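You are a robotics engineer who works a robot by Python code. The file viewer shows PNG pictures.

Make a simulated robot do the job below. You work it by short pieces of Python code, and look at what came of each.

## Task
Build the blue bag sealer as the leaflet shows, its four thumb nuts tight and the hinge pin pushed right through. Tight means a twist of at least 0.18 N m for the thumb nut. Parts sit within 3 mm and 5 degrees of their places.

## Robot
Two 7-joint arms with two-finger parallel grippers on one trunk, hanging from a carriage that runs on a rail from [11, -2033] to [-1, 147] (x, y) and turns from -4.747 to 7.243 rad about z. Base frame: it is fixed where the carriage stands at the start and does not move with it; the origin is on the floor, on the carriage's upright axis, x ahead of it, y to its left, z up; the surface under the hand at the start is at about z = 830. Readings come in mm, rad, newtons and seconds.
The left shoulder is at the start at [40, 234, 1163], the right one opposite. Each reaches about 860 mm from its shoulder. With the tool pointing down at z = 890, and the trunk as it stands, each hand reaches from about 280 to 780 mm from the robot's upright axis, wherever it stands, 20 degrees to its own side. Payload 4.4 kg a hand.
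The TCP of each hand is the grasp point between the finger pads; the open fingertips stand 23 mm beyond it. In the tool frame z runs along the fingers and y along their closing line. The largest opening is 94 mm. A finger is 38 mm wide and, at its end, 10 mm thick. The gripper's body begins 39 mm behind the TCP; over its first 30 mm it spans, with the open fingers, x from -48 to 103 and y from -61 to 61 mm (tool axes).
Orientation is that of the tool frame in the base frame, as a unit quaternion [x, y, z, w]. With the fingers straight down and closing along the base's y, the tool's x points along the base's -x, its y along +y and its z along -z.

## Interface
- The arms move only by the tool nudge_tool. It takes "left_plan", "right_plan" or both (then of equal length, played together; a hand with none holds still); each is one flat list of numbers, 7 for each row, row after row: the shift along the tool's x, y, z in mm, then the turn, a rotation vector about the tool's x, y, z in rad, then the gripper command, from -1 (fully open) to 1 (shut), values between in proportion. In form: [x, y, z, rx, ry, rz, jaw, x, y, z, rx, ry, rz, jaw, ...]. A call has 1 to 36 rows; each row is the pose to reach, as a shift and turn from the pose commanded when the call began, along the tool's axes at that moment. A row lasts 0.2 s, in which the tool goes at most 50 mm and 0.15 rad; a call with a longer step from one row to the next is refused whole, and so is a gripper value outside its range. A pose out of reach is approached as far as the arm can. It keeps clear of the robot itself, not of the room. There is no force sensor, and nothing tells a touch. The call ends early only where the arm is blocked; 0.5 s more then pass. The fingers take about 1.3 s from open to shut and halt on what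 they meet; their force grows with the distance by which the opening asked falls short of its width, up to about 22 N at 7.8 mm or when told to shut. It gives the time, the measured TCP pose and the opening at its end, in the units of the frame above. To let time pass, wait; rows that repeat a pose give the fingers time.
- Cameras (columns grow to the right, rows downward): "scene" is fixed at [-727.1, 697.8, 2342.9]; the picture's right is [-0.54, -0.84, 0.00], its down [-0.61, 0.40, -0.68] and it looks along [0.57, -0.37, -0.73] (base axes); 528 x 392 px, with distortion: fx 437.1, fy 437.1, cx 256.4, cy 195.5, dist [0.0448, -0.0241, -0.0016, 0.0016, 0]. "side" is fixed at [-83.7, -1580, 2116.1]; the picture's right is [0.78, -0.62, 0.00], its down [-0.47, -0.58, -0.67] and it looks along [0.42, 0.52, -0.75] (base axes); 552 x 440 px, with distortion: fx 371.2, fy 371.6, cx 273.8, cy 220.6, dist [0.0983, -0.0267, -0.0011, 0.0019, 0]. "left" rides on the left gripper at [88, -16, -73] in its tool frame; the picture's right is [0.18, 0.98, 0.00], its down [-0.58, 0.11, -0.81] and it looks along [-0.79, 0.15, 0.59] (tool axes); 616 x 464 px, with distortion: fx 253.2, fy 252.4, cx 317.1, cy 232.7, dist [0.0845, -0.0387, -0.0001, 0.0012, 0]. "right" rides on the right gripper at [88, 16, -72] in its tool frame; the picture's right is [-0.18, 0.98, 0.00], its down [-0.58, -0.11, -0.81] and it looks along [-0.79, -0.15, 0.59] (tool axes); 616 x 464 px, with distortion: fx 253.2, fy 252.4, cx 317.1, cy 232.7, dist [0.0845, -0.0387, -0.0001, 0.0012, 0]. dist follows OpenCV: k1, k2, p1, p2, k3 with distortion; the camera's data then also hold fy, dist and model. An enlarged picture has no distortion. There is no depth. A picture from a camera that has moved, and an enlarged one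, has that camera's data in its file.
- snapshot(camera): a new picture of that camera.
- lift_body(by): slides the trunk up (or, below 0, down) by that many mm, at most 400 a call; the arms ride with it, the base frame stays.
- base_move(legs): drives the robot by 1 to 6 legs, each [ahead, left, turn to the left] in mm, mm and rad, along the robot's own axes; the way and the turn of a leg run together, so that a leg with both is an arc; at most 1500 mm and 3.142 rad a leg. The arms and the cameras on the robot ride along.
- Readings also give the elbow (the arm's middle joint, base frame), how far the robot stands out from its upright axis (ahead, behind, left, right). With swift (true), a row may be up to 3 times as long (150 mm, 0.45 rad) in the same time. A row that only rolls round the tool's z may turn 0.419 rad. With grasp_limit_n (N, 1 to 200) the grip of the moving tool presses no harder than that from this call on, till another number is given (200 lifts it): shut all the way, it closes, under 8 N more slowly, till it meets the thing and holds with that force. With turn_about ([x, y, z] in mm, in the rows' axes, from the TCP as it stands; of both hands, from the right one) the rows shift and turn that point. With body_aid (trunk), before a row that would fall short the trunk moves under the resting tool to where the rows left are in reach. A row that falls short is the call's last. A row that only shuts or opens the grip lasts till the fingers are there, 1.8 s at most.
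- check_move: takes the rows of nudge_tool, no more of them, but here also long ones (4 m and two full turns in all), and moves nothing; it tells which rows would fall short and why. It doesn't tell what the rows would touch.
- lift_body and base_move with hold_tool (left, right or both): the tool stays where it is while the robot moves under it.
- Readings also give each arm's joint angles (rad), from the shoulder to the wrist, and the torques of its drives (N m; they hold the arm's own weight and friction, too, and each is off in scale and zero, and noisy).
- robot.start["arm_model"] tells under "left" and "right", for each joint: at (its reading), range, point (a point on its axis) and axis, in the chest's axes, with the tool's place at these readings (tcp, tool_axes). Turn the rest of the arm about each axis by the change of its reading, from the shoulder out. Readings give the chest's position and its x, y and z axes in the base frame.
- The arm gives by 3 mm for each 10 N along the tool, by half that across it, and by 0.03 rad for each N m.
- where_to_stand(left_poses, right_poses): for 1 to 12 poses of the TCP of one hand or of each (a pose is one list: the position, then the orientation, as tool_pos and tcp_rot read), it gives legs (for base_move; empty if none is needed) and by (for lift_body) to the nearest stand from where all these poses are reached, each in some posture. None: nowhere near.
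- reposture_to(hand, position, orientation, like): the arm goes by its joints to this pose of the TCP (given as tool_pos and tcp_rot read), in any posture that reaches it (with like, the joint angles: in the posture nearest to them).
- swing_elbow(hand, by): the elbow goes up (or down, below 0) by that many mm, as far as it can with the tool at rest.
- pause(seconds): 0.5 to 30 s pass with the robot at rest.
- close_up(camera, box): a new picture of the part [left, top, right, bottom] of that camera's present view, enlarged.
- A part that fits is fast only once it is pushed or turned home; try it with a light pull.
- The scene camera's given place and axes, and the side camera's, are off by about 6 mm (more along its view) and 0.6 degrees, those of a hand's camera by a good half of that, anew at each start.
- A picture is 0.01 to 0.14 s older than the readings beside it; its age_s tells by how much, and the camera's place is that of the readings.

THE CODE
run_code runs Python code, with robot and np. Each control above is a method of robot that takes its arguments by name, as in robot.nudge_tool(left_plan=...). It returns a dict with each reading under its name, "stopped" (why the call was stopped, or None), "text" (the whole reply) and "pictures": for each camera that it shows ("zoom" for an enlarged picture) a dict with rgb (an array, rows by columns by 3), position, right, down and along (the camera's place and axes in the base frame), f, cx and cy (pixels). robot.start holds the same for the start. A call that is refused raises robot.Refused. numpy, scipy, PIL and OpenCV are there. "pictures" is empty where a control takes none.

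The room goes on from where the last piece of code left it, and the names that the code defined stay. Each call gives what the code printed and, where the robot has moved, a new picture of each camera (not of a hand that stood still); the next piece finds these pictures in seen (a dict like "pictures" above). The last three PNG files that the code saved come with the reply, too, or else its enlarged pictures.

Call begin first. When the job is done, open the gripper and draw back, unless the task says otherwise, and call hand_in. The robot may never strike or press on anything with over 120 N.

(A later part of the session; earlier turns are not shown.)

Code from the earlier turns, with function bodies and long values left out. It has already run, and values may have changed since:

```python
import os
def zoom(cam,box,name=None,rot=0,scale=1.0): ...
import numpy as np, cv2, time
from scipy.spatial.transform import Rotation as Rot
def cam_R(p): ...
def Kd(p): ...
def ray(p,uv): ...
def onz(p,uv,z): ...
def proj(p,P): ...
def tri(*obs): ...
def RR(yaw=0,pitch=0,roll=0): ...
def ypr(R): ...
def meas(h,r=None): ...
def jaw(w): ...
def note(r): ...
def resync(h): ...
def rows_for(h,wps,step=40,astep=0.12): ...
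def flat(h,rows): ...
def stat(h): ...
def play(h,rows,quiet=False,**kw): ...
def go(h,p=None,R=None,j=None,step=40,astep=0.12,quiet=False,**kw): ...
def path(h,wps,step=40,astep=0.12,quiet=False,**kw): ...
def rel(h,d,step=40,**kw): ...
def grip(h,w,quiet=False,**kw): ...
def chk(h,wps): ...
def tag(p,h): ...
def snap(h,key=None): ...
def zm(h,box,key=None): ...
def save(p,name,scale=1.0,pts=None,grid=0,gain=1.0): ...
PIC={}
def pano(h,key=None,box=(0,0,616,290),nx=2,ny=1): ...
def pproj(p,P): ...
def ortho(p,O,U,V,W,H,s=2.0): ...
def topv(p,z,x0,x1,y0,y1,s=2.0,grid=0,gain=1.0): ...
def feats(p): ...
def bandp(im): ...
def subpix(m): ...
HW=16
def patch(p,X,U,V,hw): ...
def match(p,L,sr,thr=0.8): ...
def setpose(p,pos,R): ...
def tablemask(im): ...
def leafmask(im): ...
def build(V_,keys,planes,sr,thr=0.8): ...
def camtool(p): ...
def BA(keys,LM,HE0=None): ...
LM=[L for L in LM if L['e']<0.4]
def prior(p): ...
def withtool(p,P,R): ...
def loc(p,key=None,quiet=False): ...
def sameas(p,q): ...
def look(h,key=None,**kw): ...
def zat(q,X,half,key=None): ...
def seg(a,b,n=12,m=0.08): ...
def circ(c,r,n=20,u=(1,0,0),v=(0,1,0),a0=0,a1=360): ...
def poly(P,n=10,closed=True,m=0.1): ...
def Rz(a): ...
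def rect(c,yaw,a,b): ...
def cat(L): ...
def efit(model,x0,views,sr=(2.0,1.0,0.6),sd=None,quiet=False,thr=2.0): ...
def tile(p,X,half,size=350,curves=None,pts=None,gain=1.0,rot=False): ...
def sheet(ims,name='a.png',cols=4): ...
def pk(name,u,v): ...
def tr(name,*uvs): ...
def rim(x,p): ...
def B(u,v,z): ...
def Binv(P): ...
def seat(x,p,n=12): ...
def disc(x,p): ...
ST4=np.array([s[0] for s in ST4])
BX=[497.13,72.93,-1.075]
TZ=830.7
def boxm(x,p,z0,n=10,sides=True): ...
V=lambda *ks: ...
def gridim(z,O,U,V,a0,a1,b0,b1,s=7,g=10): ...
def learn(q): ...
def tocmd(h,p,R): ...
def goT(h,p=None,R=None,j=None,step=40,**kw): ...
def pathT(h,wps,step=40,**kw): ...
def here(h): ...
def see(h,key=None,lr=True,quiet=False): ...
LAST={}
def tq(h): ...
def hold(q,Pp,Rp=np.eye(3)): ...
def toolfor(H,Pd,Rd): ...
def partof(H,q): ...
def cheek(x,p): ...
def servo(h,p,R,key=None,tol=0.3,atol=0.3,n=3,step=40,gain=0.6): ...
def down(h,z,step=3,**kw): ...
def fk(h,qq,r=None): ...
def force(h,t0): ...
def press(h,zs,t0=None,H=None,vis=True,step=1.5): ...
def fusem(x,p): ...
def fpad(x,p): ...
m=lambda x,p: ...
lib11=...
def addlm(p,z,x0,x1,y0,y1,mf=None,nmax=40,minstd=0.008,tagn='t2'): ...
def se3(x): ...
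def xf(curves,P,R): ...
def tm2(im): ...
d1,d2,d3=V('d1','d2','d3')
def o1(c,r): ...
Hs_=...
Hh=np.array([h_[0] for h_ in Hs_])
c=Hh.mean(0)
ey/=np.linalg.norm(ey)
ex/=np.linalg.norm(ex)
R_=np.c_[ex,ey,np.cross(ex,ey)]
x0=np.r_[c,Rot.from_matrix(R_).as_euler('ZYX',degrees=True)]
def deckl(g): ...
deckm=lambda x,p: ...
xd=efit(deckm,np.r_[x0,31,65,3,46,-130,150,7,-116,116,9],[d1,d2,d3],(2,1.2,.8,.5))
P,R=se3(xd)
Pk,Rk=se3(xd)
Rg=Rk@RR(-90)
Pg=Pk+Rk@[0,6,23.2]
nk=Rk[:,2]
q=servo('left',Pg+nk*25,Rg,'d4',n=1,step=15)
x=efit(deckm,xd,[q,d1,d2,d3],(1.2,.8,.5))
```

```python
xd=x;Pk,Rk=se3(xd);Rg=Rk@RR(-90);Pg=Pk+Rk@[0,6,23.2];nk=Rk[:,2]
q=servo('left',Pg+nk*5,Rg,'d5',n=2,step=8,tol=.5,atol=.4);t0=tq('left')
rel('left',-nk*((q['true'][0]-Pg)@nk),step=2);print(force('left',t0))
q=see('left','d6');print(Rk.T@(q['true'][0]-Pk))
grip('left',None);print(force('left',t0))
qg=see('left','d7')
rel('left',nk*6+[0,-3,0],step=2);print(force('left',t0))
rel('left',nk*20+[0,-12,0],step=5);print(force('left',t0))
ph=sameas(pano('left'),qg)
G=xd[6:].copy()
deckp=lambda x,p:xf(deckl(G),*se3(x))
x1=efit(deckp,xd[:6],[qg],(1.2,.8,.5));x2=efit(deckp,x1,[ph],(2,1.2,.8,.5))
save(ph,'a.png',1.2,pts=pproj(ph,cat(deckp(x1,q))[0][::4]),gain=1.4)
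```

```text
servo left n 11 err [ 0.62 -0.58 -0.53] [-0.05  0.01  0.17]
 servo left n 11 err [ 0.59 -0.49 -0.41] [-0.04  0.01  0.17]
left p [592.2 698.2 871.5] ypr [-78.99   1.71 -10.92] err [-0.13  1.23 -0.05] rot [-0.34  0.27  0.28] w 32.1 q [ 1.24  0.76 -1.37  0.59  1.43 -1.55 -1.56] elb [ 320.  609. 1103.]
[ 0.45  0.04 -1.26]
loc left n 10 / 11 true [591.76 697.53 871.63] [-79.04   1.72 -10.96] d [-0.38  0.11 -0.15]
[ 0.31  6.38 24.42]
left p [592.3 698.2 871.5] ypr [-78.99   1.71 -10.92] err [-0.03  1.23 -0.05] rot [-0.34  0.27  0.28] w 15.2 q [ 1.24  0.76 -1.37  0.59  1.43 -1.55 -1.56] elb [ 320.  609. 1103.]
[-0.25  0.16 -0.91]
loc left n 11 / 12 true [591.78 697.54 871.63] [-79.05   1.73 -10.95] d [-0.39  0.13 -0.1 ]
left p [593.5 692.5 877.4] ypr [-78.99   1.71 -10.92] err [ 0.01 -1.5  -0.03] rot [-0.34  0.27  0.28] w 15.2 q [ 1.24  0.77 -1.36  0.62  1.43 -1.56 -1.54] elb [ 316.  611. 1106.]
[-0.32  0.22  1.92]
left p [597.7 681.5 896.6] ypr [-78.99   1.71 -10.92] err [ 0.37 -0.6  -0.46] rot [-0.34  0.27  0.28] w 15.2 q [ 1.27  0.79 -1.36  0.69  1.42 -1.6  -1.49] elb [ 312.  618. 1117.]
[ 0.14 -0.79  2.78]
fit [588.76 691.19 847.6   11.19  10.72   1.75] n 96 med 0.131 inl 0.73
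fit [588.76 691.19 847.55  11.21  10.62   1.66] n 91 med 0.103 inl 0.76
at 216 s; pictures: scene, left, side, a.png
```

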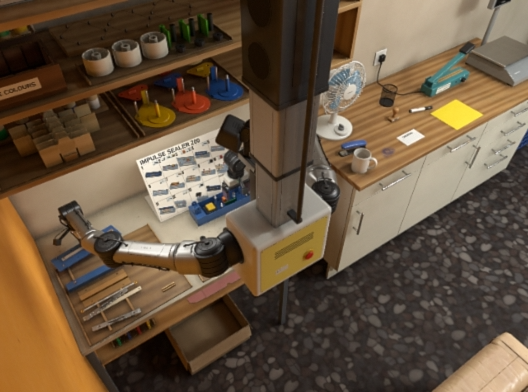

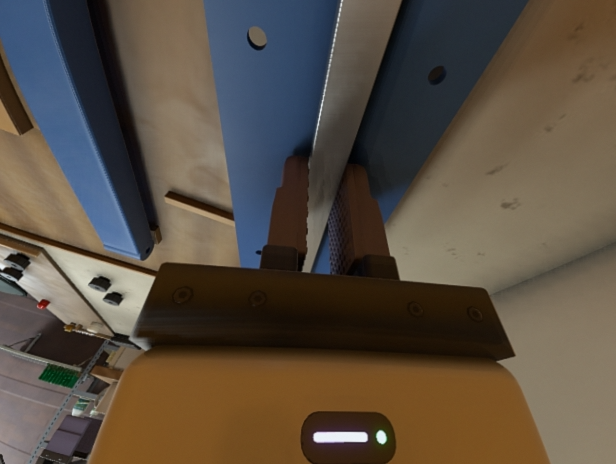

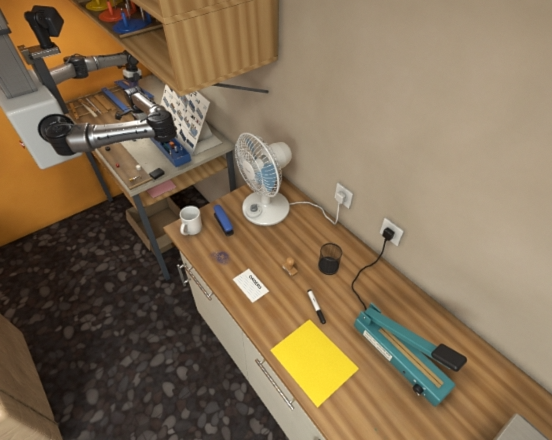

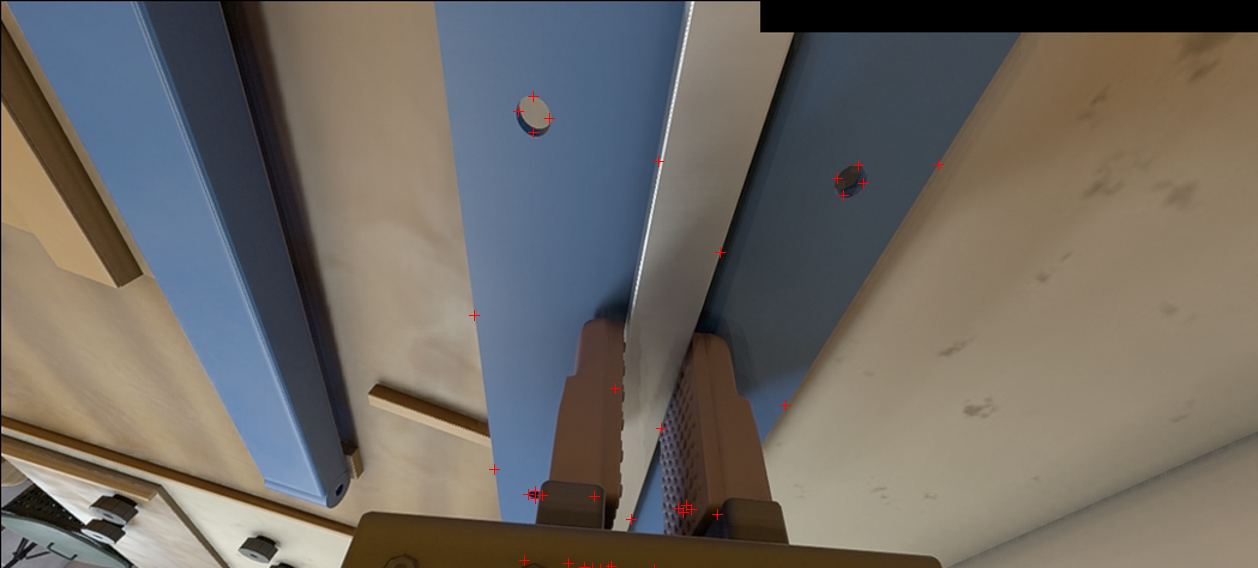

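```python
Hd=hold(qg,*se3(x2));print(Hd[0],ypr(Hd[1].T))
Pt,Rt=toolfor(Hd,(520,560,955),Rz(BX[2]))
pathT('left',[((590,660,935),None,None,10),(Pt,Rt,None,15)],astep=.05)
goT('right',(450,40,975),RR(0,15));qa=see('right','s3')
A=[zat(qa,X,12) for X in ST4]
goT('right',(497,-75,985),RR(90,5));qb=see('right','s4')
Bz=[zat(qb,X,12) for X in ST4]
def studm(x,p): return [circ(x[:3],x[3],20)]
sheet([tile(p,X,7,345,pts=X,gain=1.2) for L in(A,Bz) for p,X in zip(L,ST4)])
```

```text
[-6.39  0.45 24.26] [-89.93   0.09  -0.32]
left p [519.7 565.  979.5] ypr [-91.14   0.4   -0.25] err [-0.66 -0.78  0.31] rot [-0.01  0.22  0.1 ] w 15.2 q [ 1.32  1.13 -1.36  1.66  1.46 -1.57 -1.08] elb [ 223.  697. 1147.]
right p [450.1  40.  973.6] ypr [ 0.02 15.06  0.12] err [ 0.1  0.  -1.4] rot [ 0.11  0.06 -0.01] w 93.7 q [ 1.53  0.54 -1.68  1.84  1.76 -1.52  1.28] elb [ 377. -263. 1168.]
loc right n 45 / 45 true [449.71  40.33 973.64] [-0.02 15.03  0.19] d [-0.62  0.06  0.77]
right p [497.  -74.7 984.5] ypr [90.4   5.27 -0.06] err [-0.29  0.63 -1.86] rot [-0.09 -0.03  0.33] w 93.7 q [ 1.54  0.78 -1.67  1.9   1.47 -1.55 -0.45] elb [ 329. -338. 1180.]
loc right n 51 / 51 true [497.7  -75.45 985.87] [90.22  5.25 -0.16] d [ 0.54 -0.24  1.13]
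at 223 s; pictures: scene, right, left, side, a.png
```

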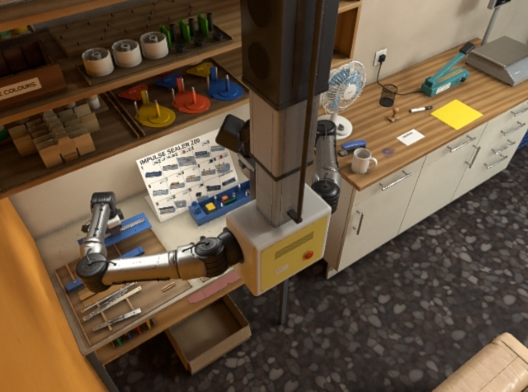

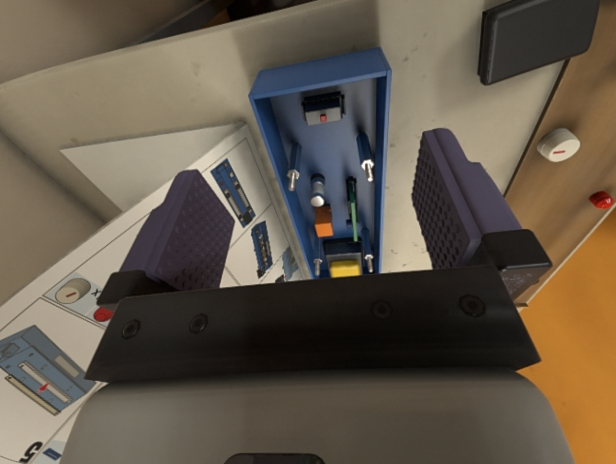

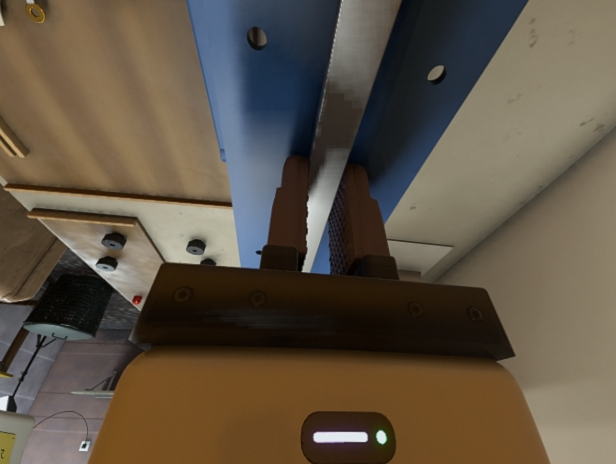

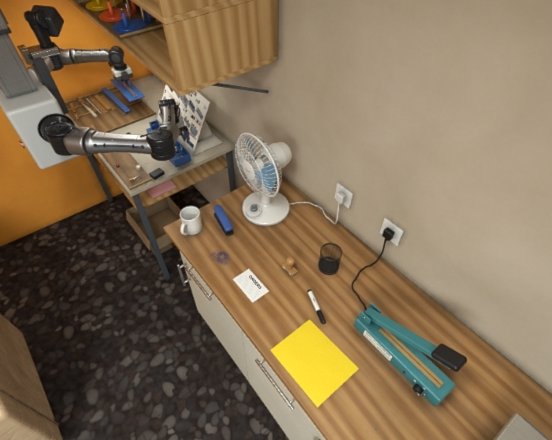

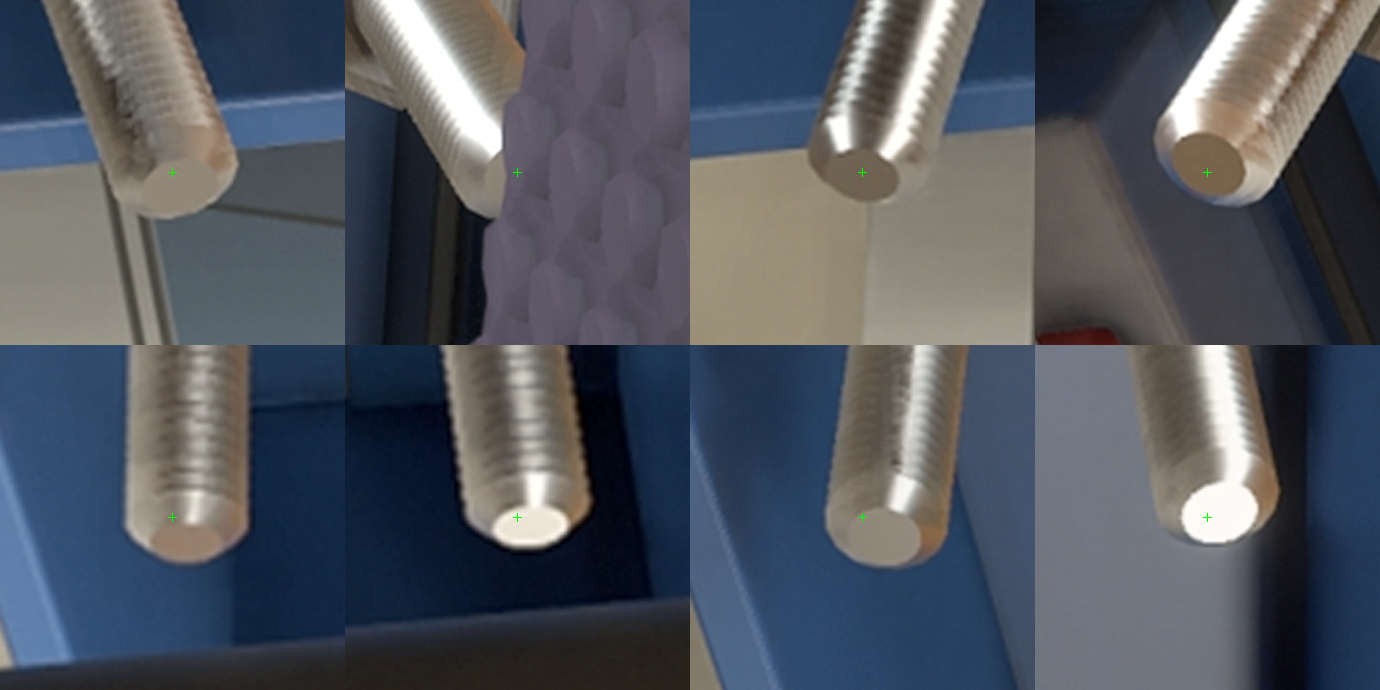

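```python
a=[(180,187),(517,180),(862,175),(1208,163)];b=[(186,544),(531,527),(883,536),(1219,512)]
T4=[tr('a.png',a[i],b[i]) for i in range(4)]
for t in T4: print(t,Binv(t[0]))
SG=[(1,1),(-1,1),(1,-1),(-1,-1)]
def studs(x,p): return [circ(np.array([x[0],x[1],x[2]])+Rz(x[3])@[su*x[4],sv*x[5],0],1.5,16) for su,sv in SG]
c=np.mean([t[0] for t in T4],0)
xs=efit(studs,(c[0],c[1],c[2],-1.07,31,65.2),[A[0],A[2],A[3]]+Bz,(.6,.4,.3))
xs2=efit(studs,xs,V('p9','p10','t5z','t6','e5','f5','p8z','t8z'),(.6,.4,.3))
```

```text
(array([528.27, 102.24, 902.41]), [0.08, 0.08]) [ 30.58  29.89 902.41]
(array([466.28, 103.13, 902.64]), [0.2, 0.2]) [-31.42  29.61 902.64]
(array([525.72, -27.94, 902.24]), [0.08, 0.08]) [  30.47 -100.31  902.24]
(array([463.63, -26.67, 902.17]), [0.1, 0.1]) [ -31.63 -100.21  902.17]
fit [495.92  37.76 902.26  -1.12  31.09  65.13] n 106 med 0.041 inl 0.99
fit [496.28  37.64 902.05  -1.1   31.08  65.17] n 256 med 0.061 inl 0.96
at 223 s; pictures: none, as the robot has not moved
```

```python
SC=np.array([496.1,37.7,902.2]);BY=-1.1
STUD=np.array([SC+Rz(BY)@[su*31.08,sv*65.15,0] for su,sv in SG])
goT('right',(497,-100,1040),RR(90,5))
Pt,Rt=toolfor(Hd,SC+[0,0,10],Rz(BY));print(Pt,ypr(Rt))
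pathT('left',[((490,450,980),Rt,None,20),((Pt[0],Pt[1],980),Rt,None,25),(Pt+[0,0,12],Rt,None,10)])
goT('right',(497,-95,985),RR(90,5))
q=servo('left',Pt,Rt,'d8',n=2,step=5,atol=.25)
qr=see('right','d8r')
P,R=partof(Hd,q);x0=np.r_[P,Rot.from_matrix(R).as_euler('ZYX',degrees=True)];print(x0)
x3=efit(deckp,x0,[q,qr],(1.2,.8,.5))
save(np.vstack([np.array(save(p,'c.png',1.2,pts=pproj(p,cat(deckp(x3,p))[0][::4]),gain=1.4)) for p in(q,qr)]),'a.png');os.remove('c.png')
```

```text
right p [ 496.2 -100.8 1040.6] ypr [89.85  5.03  0.32] err [-0.39 -0.93  0.11] rot [-0.1   0.19 -0.02] w 93.7 q [ 1.68  0.84 -1.67  1.91  1.59 -1.61 -0.5 ] elb [ 309. -353. 1216.]
[495.91  44.06 936.47] [-91.03   0.09  -0.32]
left p [496.5  43.6 950.6] ypr [-91.14   0.4   -0.25] err [0.04 0.12 2.21] rot [-0.01  0.22  0.12] w 15.2 q [ 1.33  0.04 -1.47  1.43  1.32 -1.63 -0.22] elb [ 404.  358. 1100.]
right p [497.1 -93.4 985.5] ypr [89.77  5.03  0.31] err [0.51 1.47 0.01] rot [-0.1   0.18 -0.1 ] w 93.7 q [ 1.58  0.82 -1.71  1.9   1.5  -1.53 -0.48] elb [ 317. -349. 1188.]
 servo left n 40 err [ 0.56 -1.35  1.04] [ 0.23 -0.02 -0.21]
 servo left n 41 err [ 0.18 -1.24  0.38] [ 0.2  -0.03 -0.2 ]
loc right n 41 / 41 true [497.17 -94.22 985.69] [89.8   5.01  0.2 ] d [0.02 0.55 0.24]
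[496.27  36.54 912.55  -1.3   -0.02   0.2 ]
fit [496.38  36.55 912.52  -1.17   0.13   0.29] n 191 med 0.126 inl 0.82
at 233 s; pictures: scene, right, left, side, a.png
```

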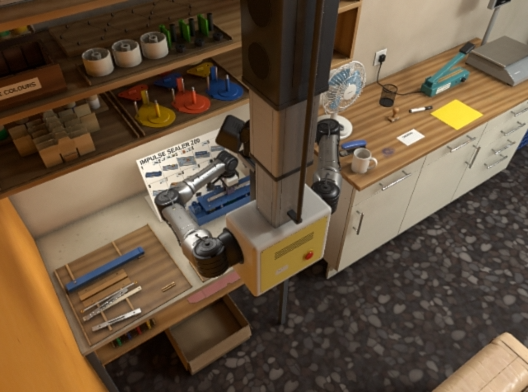

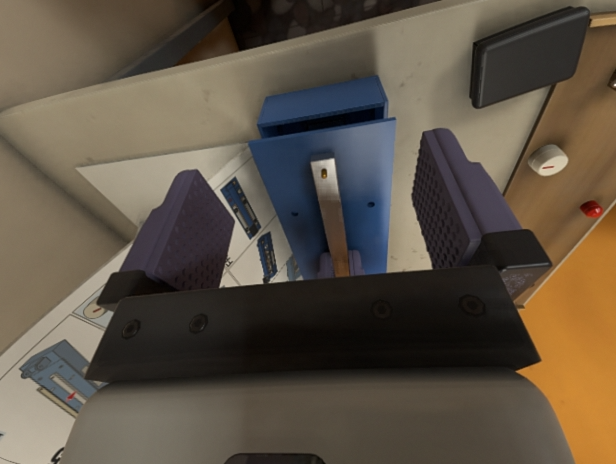

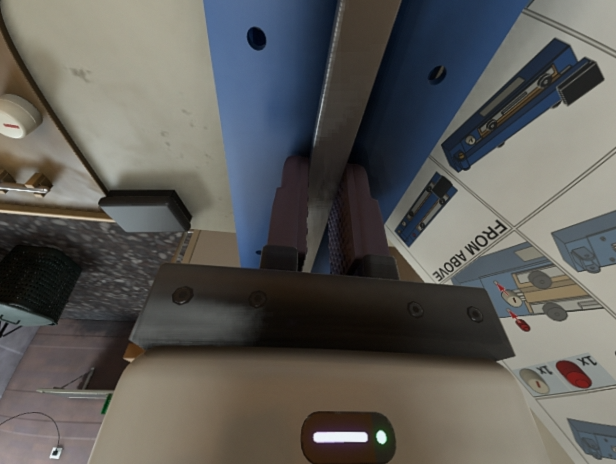

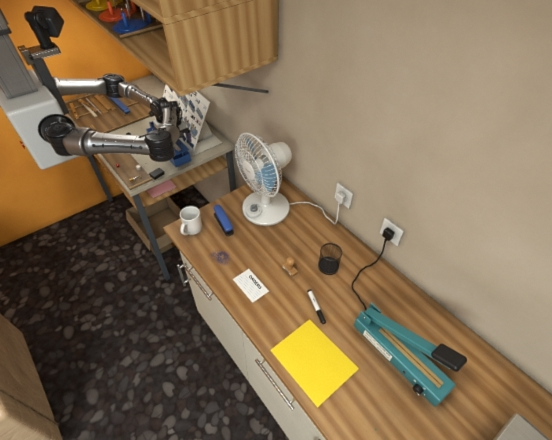

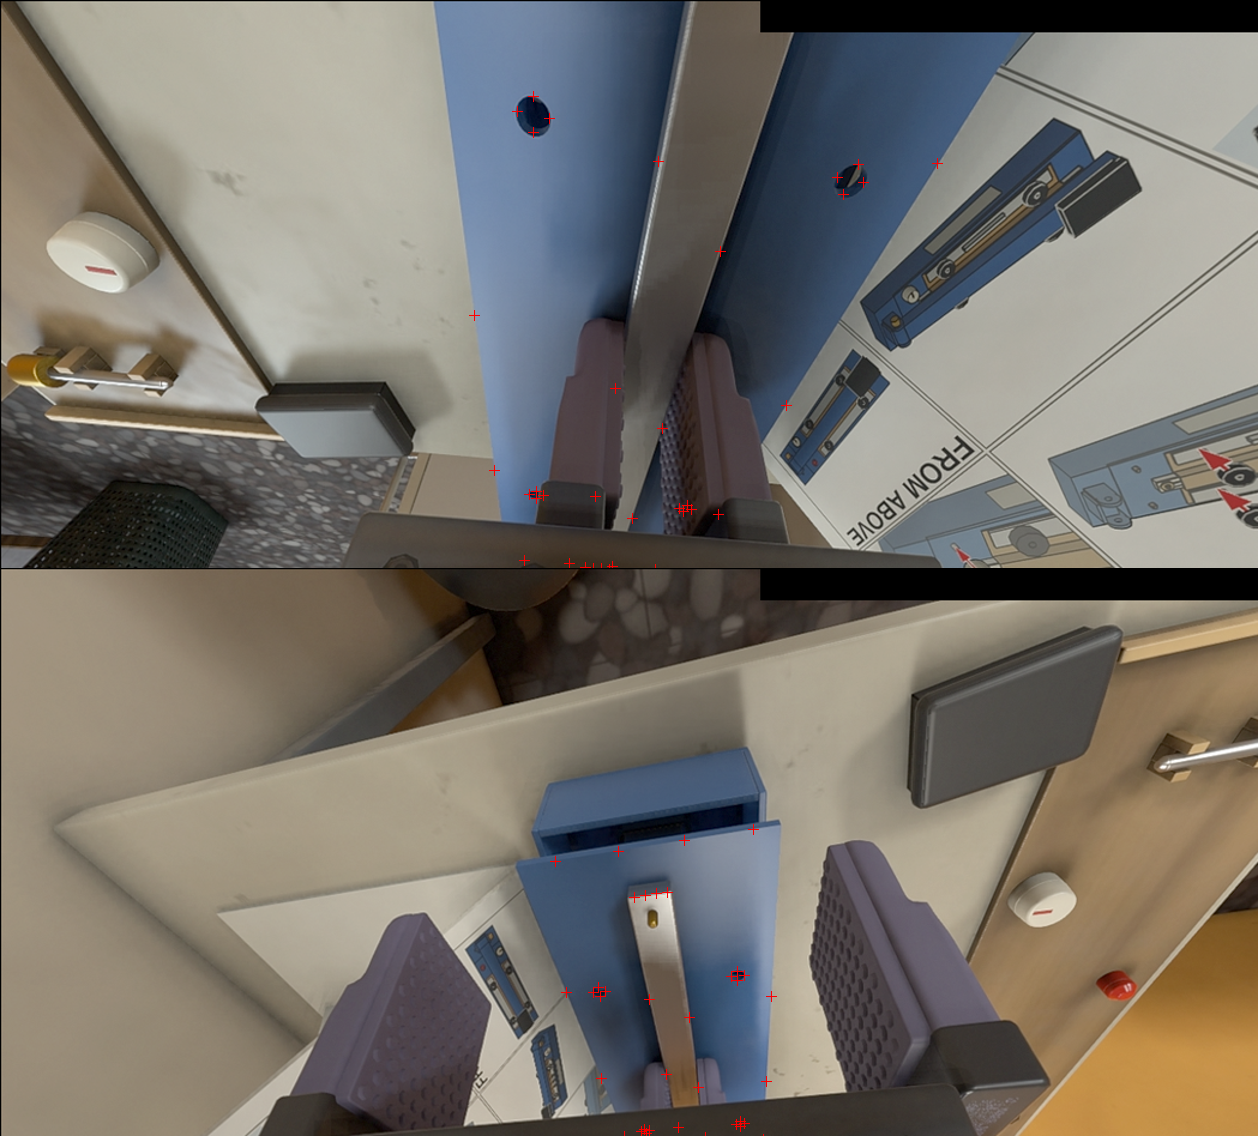

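```python
def holes_check(name='a.png',x0=None,H=None):
    q=see('left',quiet=True);qr=see('right',quiet=True)
    P,R=partof(H,q);x0=np.r_[P,Rot.from_matrix(R).as_euler('ZYX',degrees=True)]
    Hc=[P+R@[su*31.05,sv*65.2,0] for su,sv in SG]
    Z=[zat(q,Hc[0],8),zat(q,Hc[1],8),zat(qr,Hc[2],8),zat(qr,Hc[3],8)]
    def hm(x,p):
        P,R=se3(x);i=[id(z) for z in Z].index(id(p));su,sv=SG[i]
        return xf([circ((su*31.05,sv*65.2,0),x[6],24)],P,R)
    x=efit(hm,np.r_[x0,3.0],Z,(1,.6,.4),sd=[3,3,.5,2,.3,.3,.3]);P,R=se3(x)
    for i,(su,sv) in enumerate(SG): print('  hole-stud',P+R@[su*31.05,sv*65.2,0]-STUD[i])
    sheet([tile(z,X,7,345,hm(x,z),pts=STUD[i],gain=1.6) for i,(z,X) in enumerate(zip(Z,Hc))],name)
    return x,q
rel('left',(-0.2,1.2,-5),step=2)
x4,q=holes_check(H=Hd)
```

```text
left p [496.5  46.7 932.5] ypr [-91.14   0.4   -0.25] err [0.58 1.21 1.74] rot [ 0.13  0.22 -0.01] w 15.2 q [ 1.31  0.04 -1.5   1.42  1.3  -1.6  -0.22] elb [ 402.  359. 1094.]
fit [496.28  38.82 907.92  -1.23   0.2    0.28   3.07] n 96 med 0.024 inl 1.0
  hole-stud [0.29 1.1  5.93]
  hole-stud [0.36 1.24 6.15]
  hole-stud [-0.    1.01  5.3 ]
  hole-stud [0.06 1.14 5.52]
at 234 s; pictures: scene, left, side, a.png
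```

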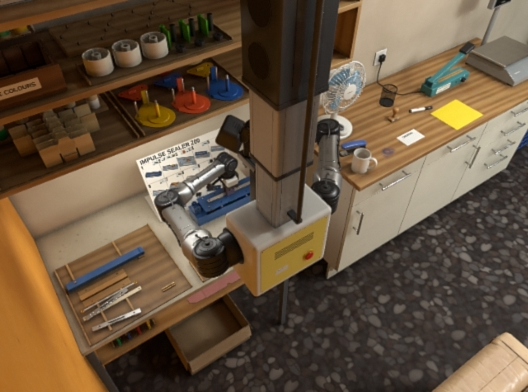

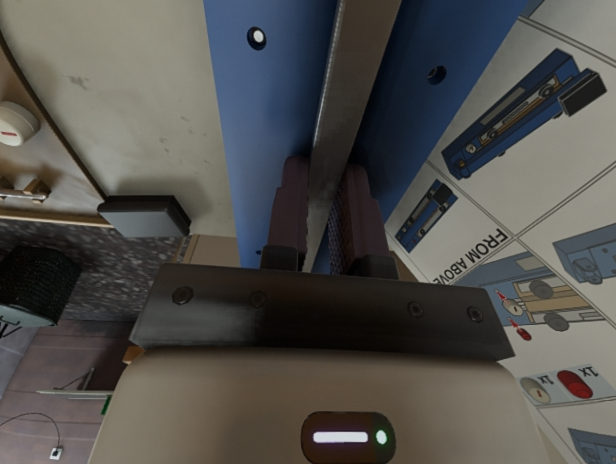

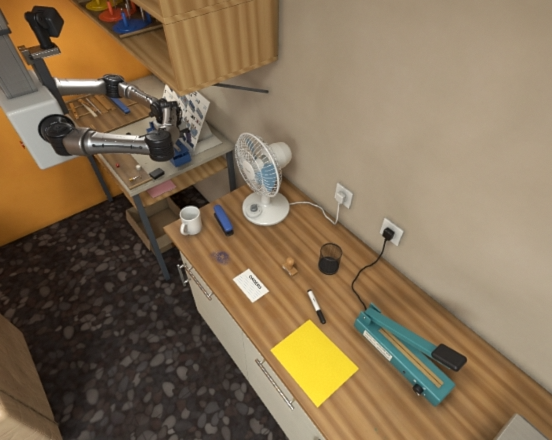

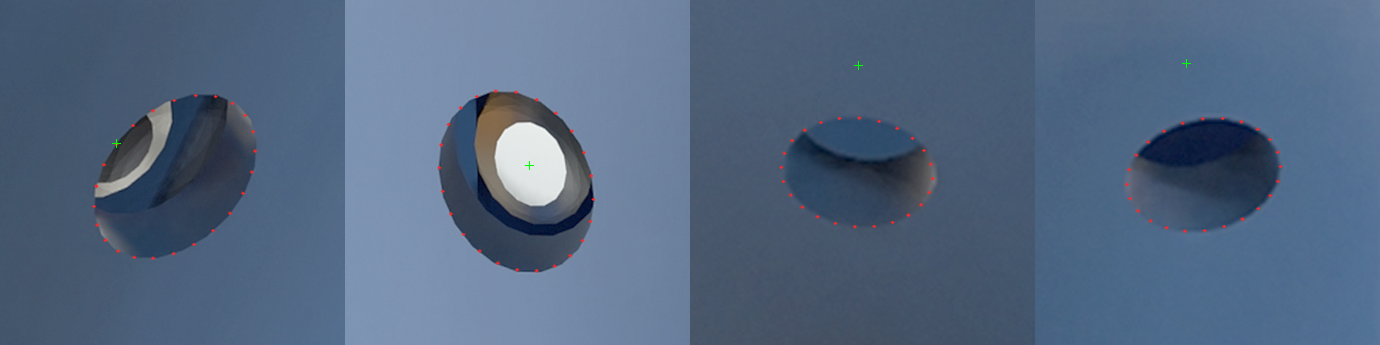

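```python
rel('left',(-0.1,-0.9,-1.5),step=2,quiet=True)
x4,q=holes_check(H=Hd,name='b.png')
if np.linalg.norm(x4[:2]-SC[:2])<1.0:
    z0=q['true'][0][2];t0=press('left',[z0-3,z0-6])
    holes_check(H=Hd)
```

```text
fit [496.37  37.57 906.7   -1.22   0.19   0.31   3.06] n 96 med 0.028 inl 1.0
  hole-stud [ 0.38 -0.15  4.75]
  hole-stud [ 0.44 -0.02  4.95]
  hole-stud [ 0.1  -0.24  4.04]
  hole-stud [ 0.17 -0.11  4.25]
 aim 927.7 read [496.5  46.2 927.6] true [495.88  44.03 928.2 ] [-91.24   0.27  -0.29] n41 F [-0.05 -0.07 -0.2 ] w 15.2
 aim 924.7 read [496.8  44.5 924.1] true [495.71  44.05 925.04] [-91.24   0.28  -0.3 ] n41 F [-0.26 -0.04  0.26] w 15.2
fit [495.96  37.65 901.23  -1.25   0.08   0.19   3.01] n 96 med 0.087 inl 0.89
  hole-stud [ 0.   -0.08 -0.8 ]
  hole-stud [ 0.07  0.08 -0.72]
  hole-stud [-0.34 -0.17 -1.23]
  hole-stud [-0.27 -0.01 -1.14]
at 235 s; pictures: scene, left, side, b.png, a.png
```

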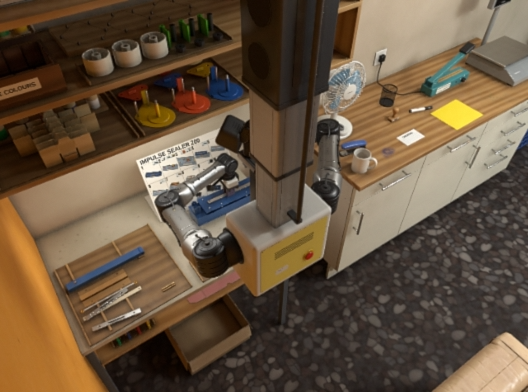

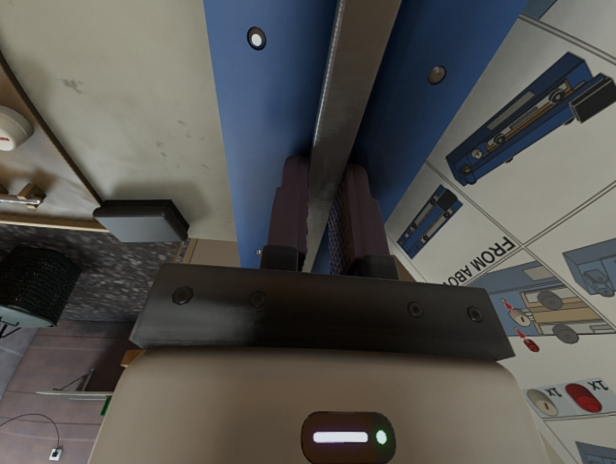

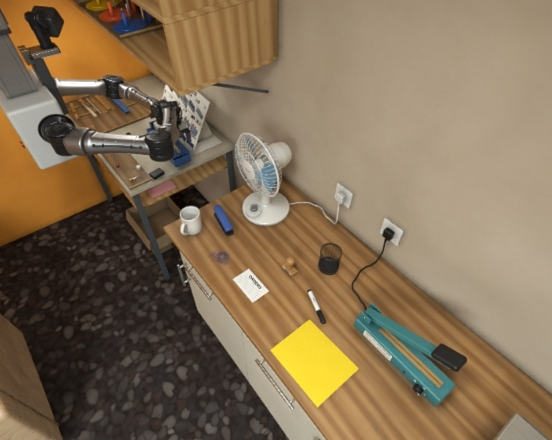

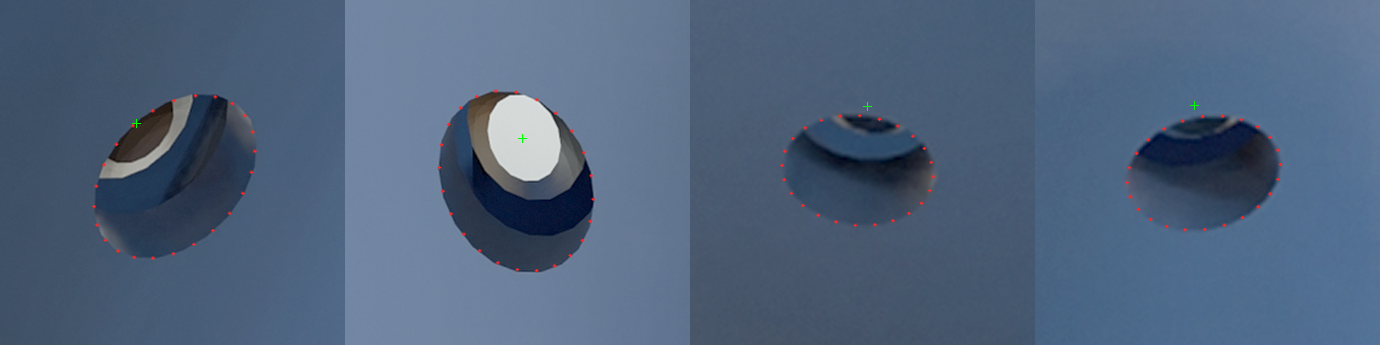

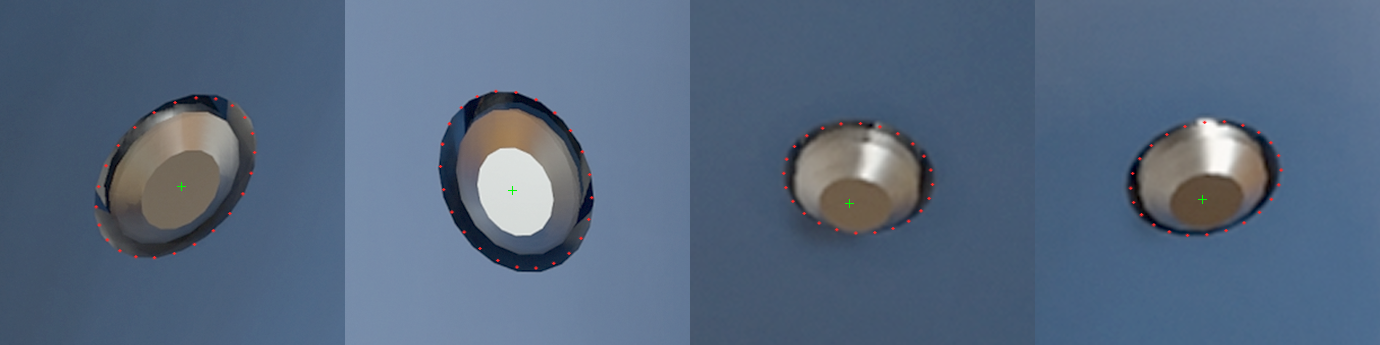

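```python
learn(LAST['left'])
press('left',[918,912,909.5,908],t0,step=2)
down('left',909.7,quiet=True)
grip('left',26)
rel('left',(0,0,20),step=8,quiet=True);pathT('left',[((496,60,975),None,jaw(94)),((496,110,985),RR(-90,15))])
q=see('left','d9');qr=see('right','d9r')
x5=efit(deckp,(*SC[:2],885.7,BY,0,0),[q,qr],(1.2,.8,.5))
P,R=se3(x5)
Zs=[zat(q,P+R@[0,108,11],14,'pg1'),zat(q,P+R@[0,-108,11],14,'pg2l'),zat(qr,P+R@[0,-108,11],14,'pg2r')]
sheet([tile(z,P+R@[0,v,11],14,460,deckp(x5,z),pts=P+R@[0,v,15],gain=1.3) for z,v in zip(Zs,(108,-108,-108))])
```

```text
aim 918.0 read [495.9  44.  916.9] true [495.7   43.66 917.44] [-91.21   0.3   -0.3 ] n38 F [-0.2  -0.14 -0.15] w 15.2
 aim 912.0 read [496.8  44.5 910.9] true [496.45  44.04 911.88] [-91.27   0.08  -0.25] n39 F [-0.71  0.49 -0.07] w 15.2
 aim 909.5 read [496.4  45.3 911.4] true [496.43  43.8  911.19] [-91.24  -0.09  -0.2 ] n36 F [ 0.93 -0.5  -6.42] w 15.2
 aim 908.0 read [496.4  45.3 911.4] true [496.42  43.81 911.19] [-91.24  -0.08  -0.2 ] n36 F [ 1.87 -1.43 -9.49] w 15.2
left p [496.8  43.9 908.7] ypr [-91.13   0.32  -0.  ] err [ 0.98 -0.69  0.79] rot [ 0.04 -0.02 -0.01] w 25.6 q [ 1.27  0.04 -1.52  1.4   1.27 -1.57 -0.23] elb [ 400.  356. 1083.]
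left p [496.7 110.7 986. ] ypr [-89.46  15.11   0.4 ] err [0.58 0.17 2.79] rot [ 0.12 -0.11  0.33] w 94.0 q [ 1.49  0.12 -1.61  1.53  1.45 -1.77 -0.15] elb [ 420.  388. 1163.]
loc left n 56 / 57 true [495.9  110.64 985.06] [-89.53  14.98   0.47] d [-0.4  -0.19 -0.17]
loc right n 45 / 45 true [497.23 -94.27 985.63] [89.78  5.01  0.2 ] d [-0.03  0.64  0.24]
fit [496.81  37.97 886.62  -1.18  -0.34   0.15] n 243 med 0.192 inl 0.6
at 242 s; pictures: scene, left, side, a.png
```

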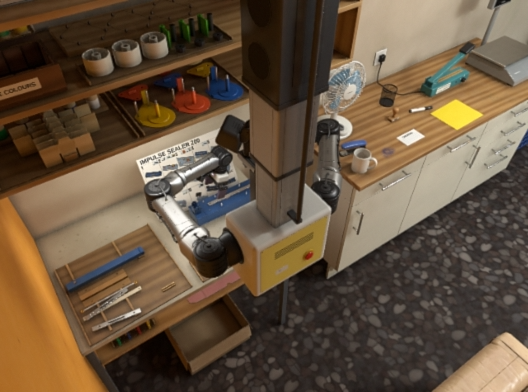

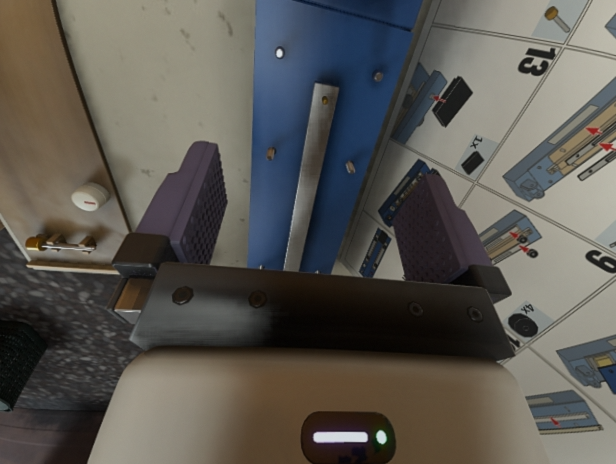

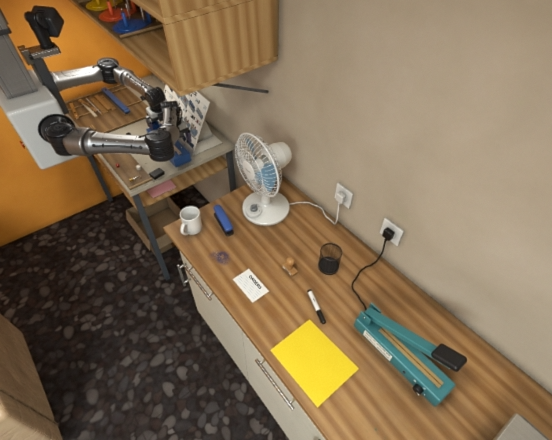

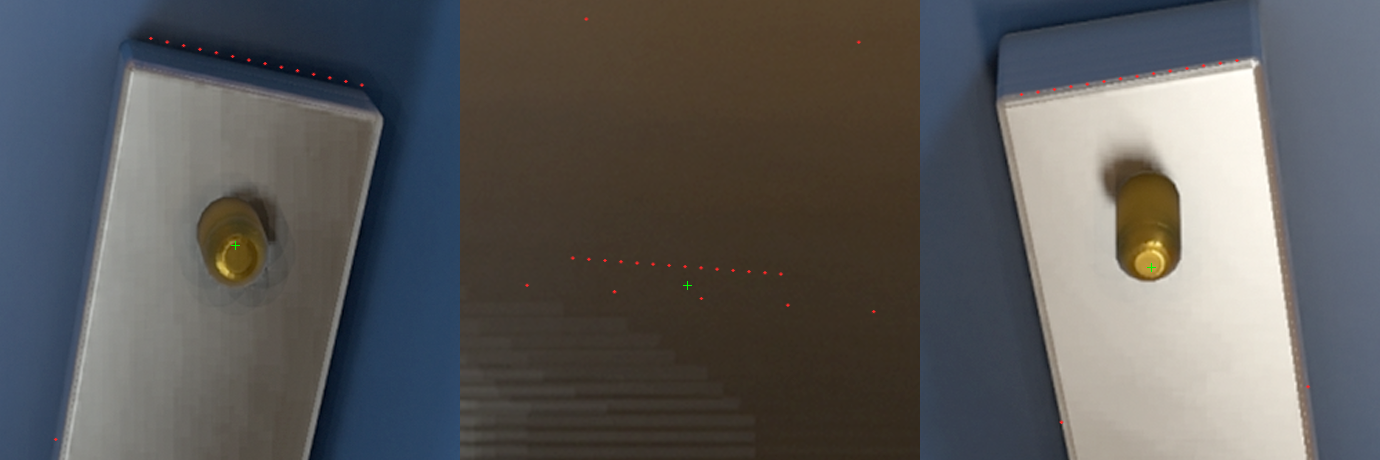

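```python
PG={'a1':P+R@[0,108,15],'a2':P+R@[0,-108,15],'lamp':P+R@[-30,128,7],'knob':P+R@[27,128,7]}
Zl={k:zat(q,PG[k],14) for k in('lamp','knob')}
pathT('left',[((480,330,1020),RR(-90,0))])
goT('right',(440,-60,970),RR(0,0));qa=see('right','g2');Za=zat(qa,PG['a2'],14)
goT('right',(440,150,970),RR(0,0));qb=see('right','g3');Zb={k:zat(qb,PG[k],14) for k in('a1','lamp','knob')}
zf=zat(qb,B(-46,116,880),25)
sheet([tile(z,X,10,345,pts=X,gain=1.3) for z,X in[(PIC['pg1'],PG['a1']),(PIC['pg2r'],PG['a2']),(Zl['lamp'],PG['lamp']),(Zl['knob'],PG['knob']),(Zb['a1'],PG['a1']),(Za,PG['a2']),(Zb['lamp'],PG['lamp']),(Zb['knob'],PG['knob'])]])
save(zf,'b.png',gain=1.5)
```

```text
left p [ 478.8  329.1 1017.9] ypr [-90.16  -0.    -0.16] err [-1.42 -0.79 -0.25] rot [-0.01 -0.02  0.07] w 94.0 q [ 1.48  0.79 -1.48  1.96  1.52 -1.62 -0.4 ] elb [ 325.  614. 1168.]
right p [439.5 -59.8 970. ] ypr [ 0.11 -0.11 -0.23] err [0.14 0.8  0.15] rot [-0.31 -0.05  0.03] w 93.7 q [ 1.47  0.85 -1.62  2.1   1.45 -1.5   1.25] elb [ 307. -357. 1161.]
loc right n 33 / 33 true [439.6  -59.96 969.9 ] [-0.07 -0.09 -0.18] d [-0.16 -0.3  -0.06]
right p [441.4 150.5 970. ] ypr [ 0.23 -0.    0.11] err [1.64 1.14 0.05] rot [-0.15 -0.02  0.08] w 93.7 q [ 1.47  0.29 -1.64  1.84  1.45 -1.5   1.56] elb [ 405. -172. 1158.]
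loc right n 57 / 57 true [440.76 150.23 969.35] [ 0.08 -0.12  0.1 ] d [-0.85  0.37  0.13]
at 250 s; pictures: scene, right, left, side, a.png, b.png
```

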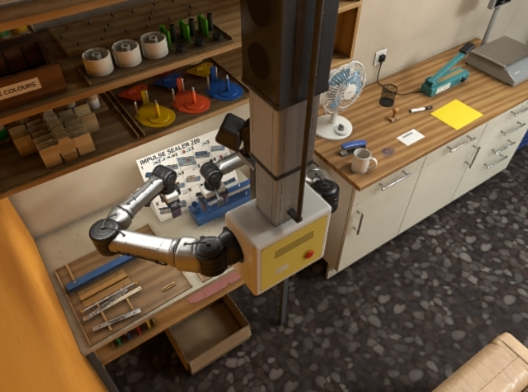

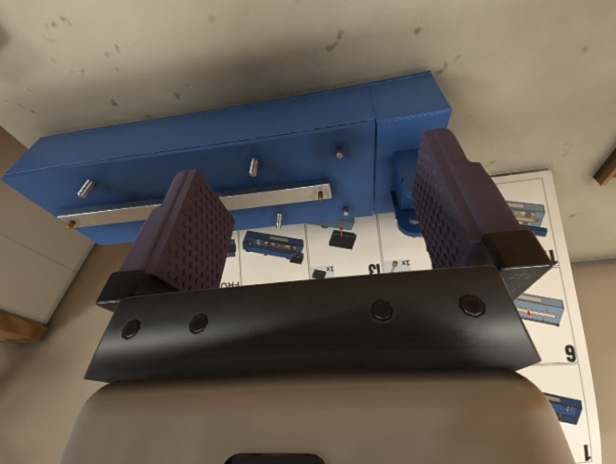

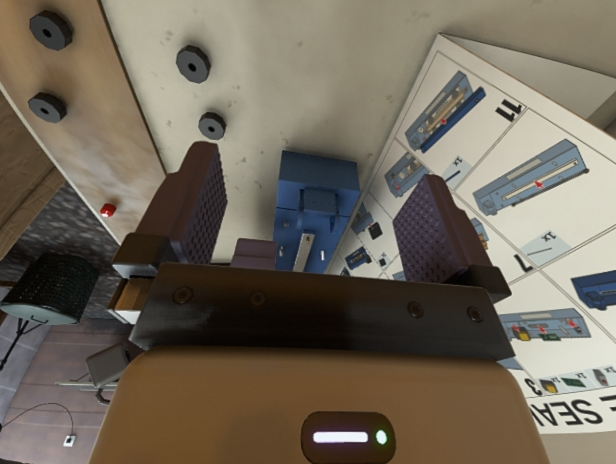

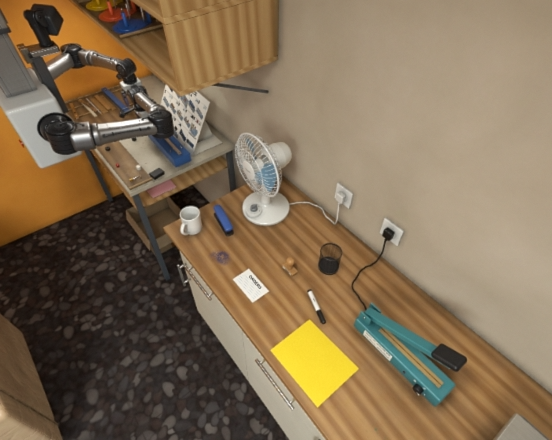

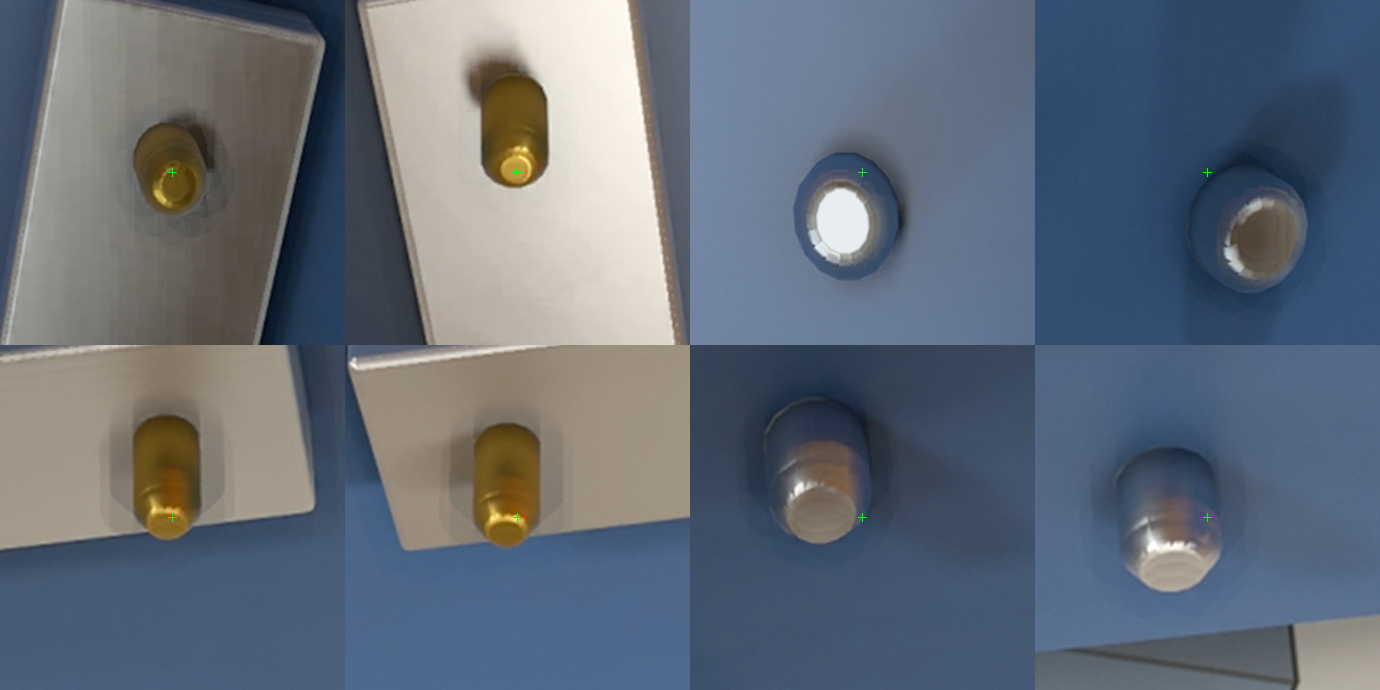

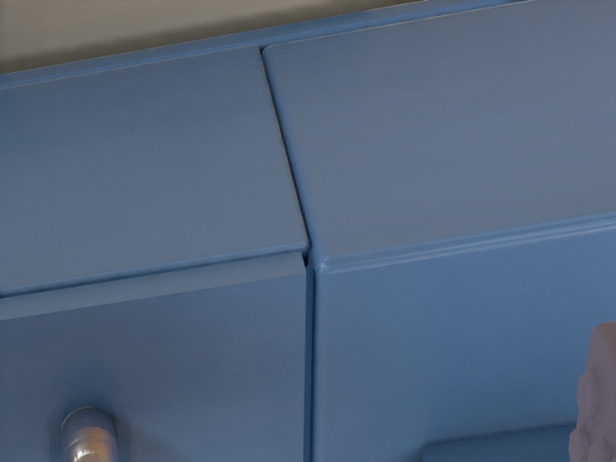

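```python
for k,a,b in[('a1',(175,184),(167,523)),('a2',(517,168),(506,530)),('lamp',(843,221),(820,514)),('knob',(1264,235),(1172,572))]:
    t=tr('a.png',a,b);PG[k]=t[0];print(k,t,(t[0]-SC)@Rz(BY))
goT('right',(400,-60,1020),RR(0,0))
pathT('left',[((400,560,1000),RR(-90,10))]);q=see('left','u1')
pathT('left',[((340,680,1000),RR(-90,15))]);q=see('left','u2')
pathT('left',[((330,690,1000),RR(0,25))]);q=see('left','u3')
save(topv(q,849,200,520,520,860,3.6,20,1.4),'a.png')
sheet([PIC['u1']['rgb'],PIC['u2']['rgb']],'b.png',cols=1)
```

```text
a1 (array([499.19, 145.45, 902.07]), [0.09, 0.09]) [  1.02 107.79  -0.13]
a2 (array([494.44, -70.78, 902.15]), [0.09, 0.09]) [   0.43 -108.49   -0.05]
lamp (array([468.52, 164.1 , 894.03]), [0.05, 0.05]) [-30.   125.85  -8.17]
knob (array([530.63, 162.91, 894.34]), [0.02, 0.02]) [ 32.12 125.85  -7.86]
right p [ 398.1  -60.2 1022.2] ypr [ 0.34 -0.12  0.23] err [-0.9   0.67  1.6 ] rot [ 0.07 -0.25  0.28] w 93.7 q [ 1.53  0.9  -1.57  2.25  1.53 -1.56  1.35] elb [ 296. -373. 1186.]
left p [400.4 558.5 998.5] ypr [-90.25   9.82  -0.1 ] err [ 0.18 -1.39  0.35] rot [-0.2  -0.08  0.  ] w 94.0 q [ 1.39  1.37 -1.49  2.13  1.37 -1.63 -0.81] elb [ 143.  734. 1181.]
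loc left n 12 / 12 true [400.54 559.46 997.76] [-90.25   9.87  -0.21] d [-0.42  0.6  -0.37]
left p [ 340.7  680.  1002.1] ypr [-89.87  15.03  -0.23] err [ 1.02 -0.43  1.71] rot [-0.11  0.25  0.22] w 94.0 q [ 1.33  1.67 -1.48  2.1   1.28 -1.56 -1.11] elb [  33.  746. 1200.]
loc left n 12 / 12 true [ 340.13  680.43 1000.67] [-89.87  15.03  -0.29] d [-0.68  0.28 -0.22]
left p [ 329.9  688.8 1000. ] ypr [-0.07 24.82  0.22] err [ 0.35 -1.2   0.28] rot [0.08 0.13 0.07] w 94.0 q [ 1.26  1.55 -1.4   1.82  1.64 -1.86  0.28] elb [  80.  745. 1190.]
loc left n 0 / 0 true [330.28 689.13 999.81] [-0.09 24.86  0.19] d [0. 0. 0.]
at 258 s; pictures: scene, right, left, side, a.png, b.png
```

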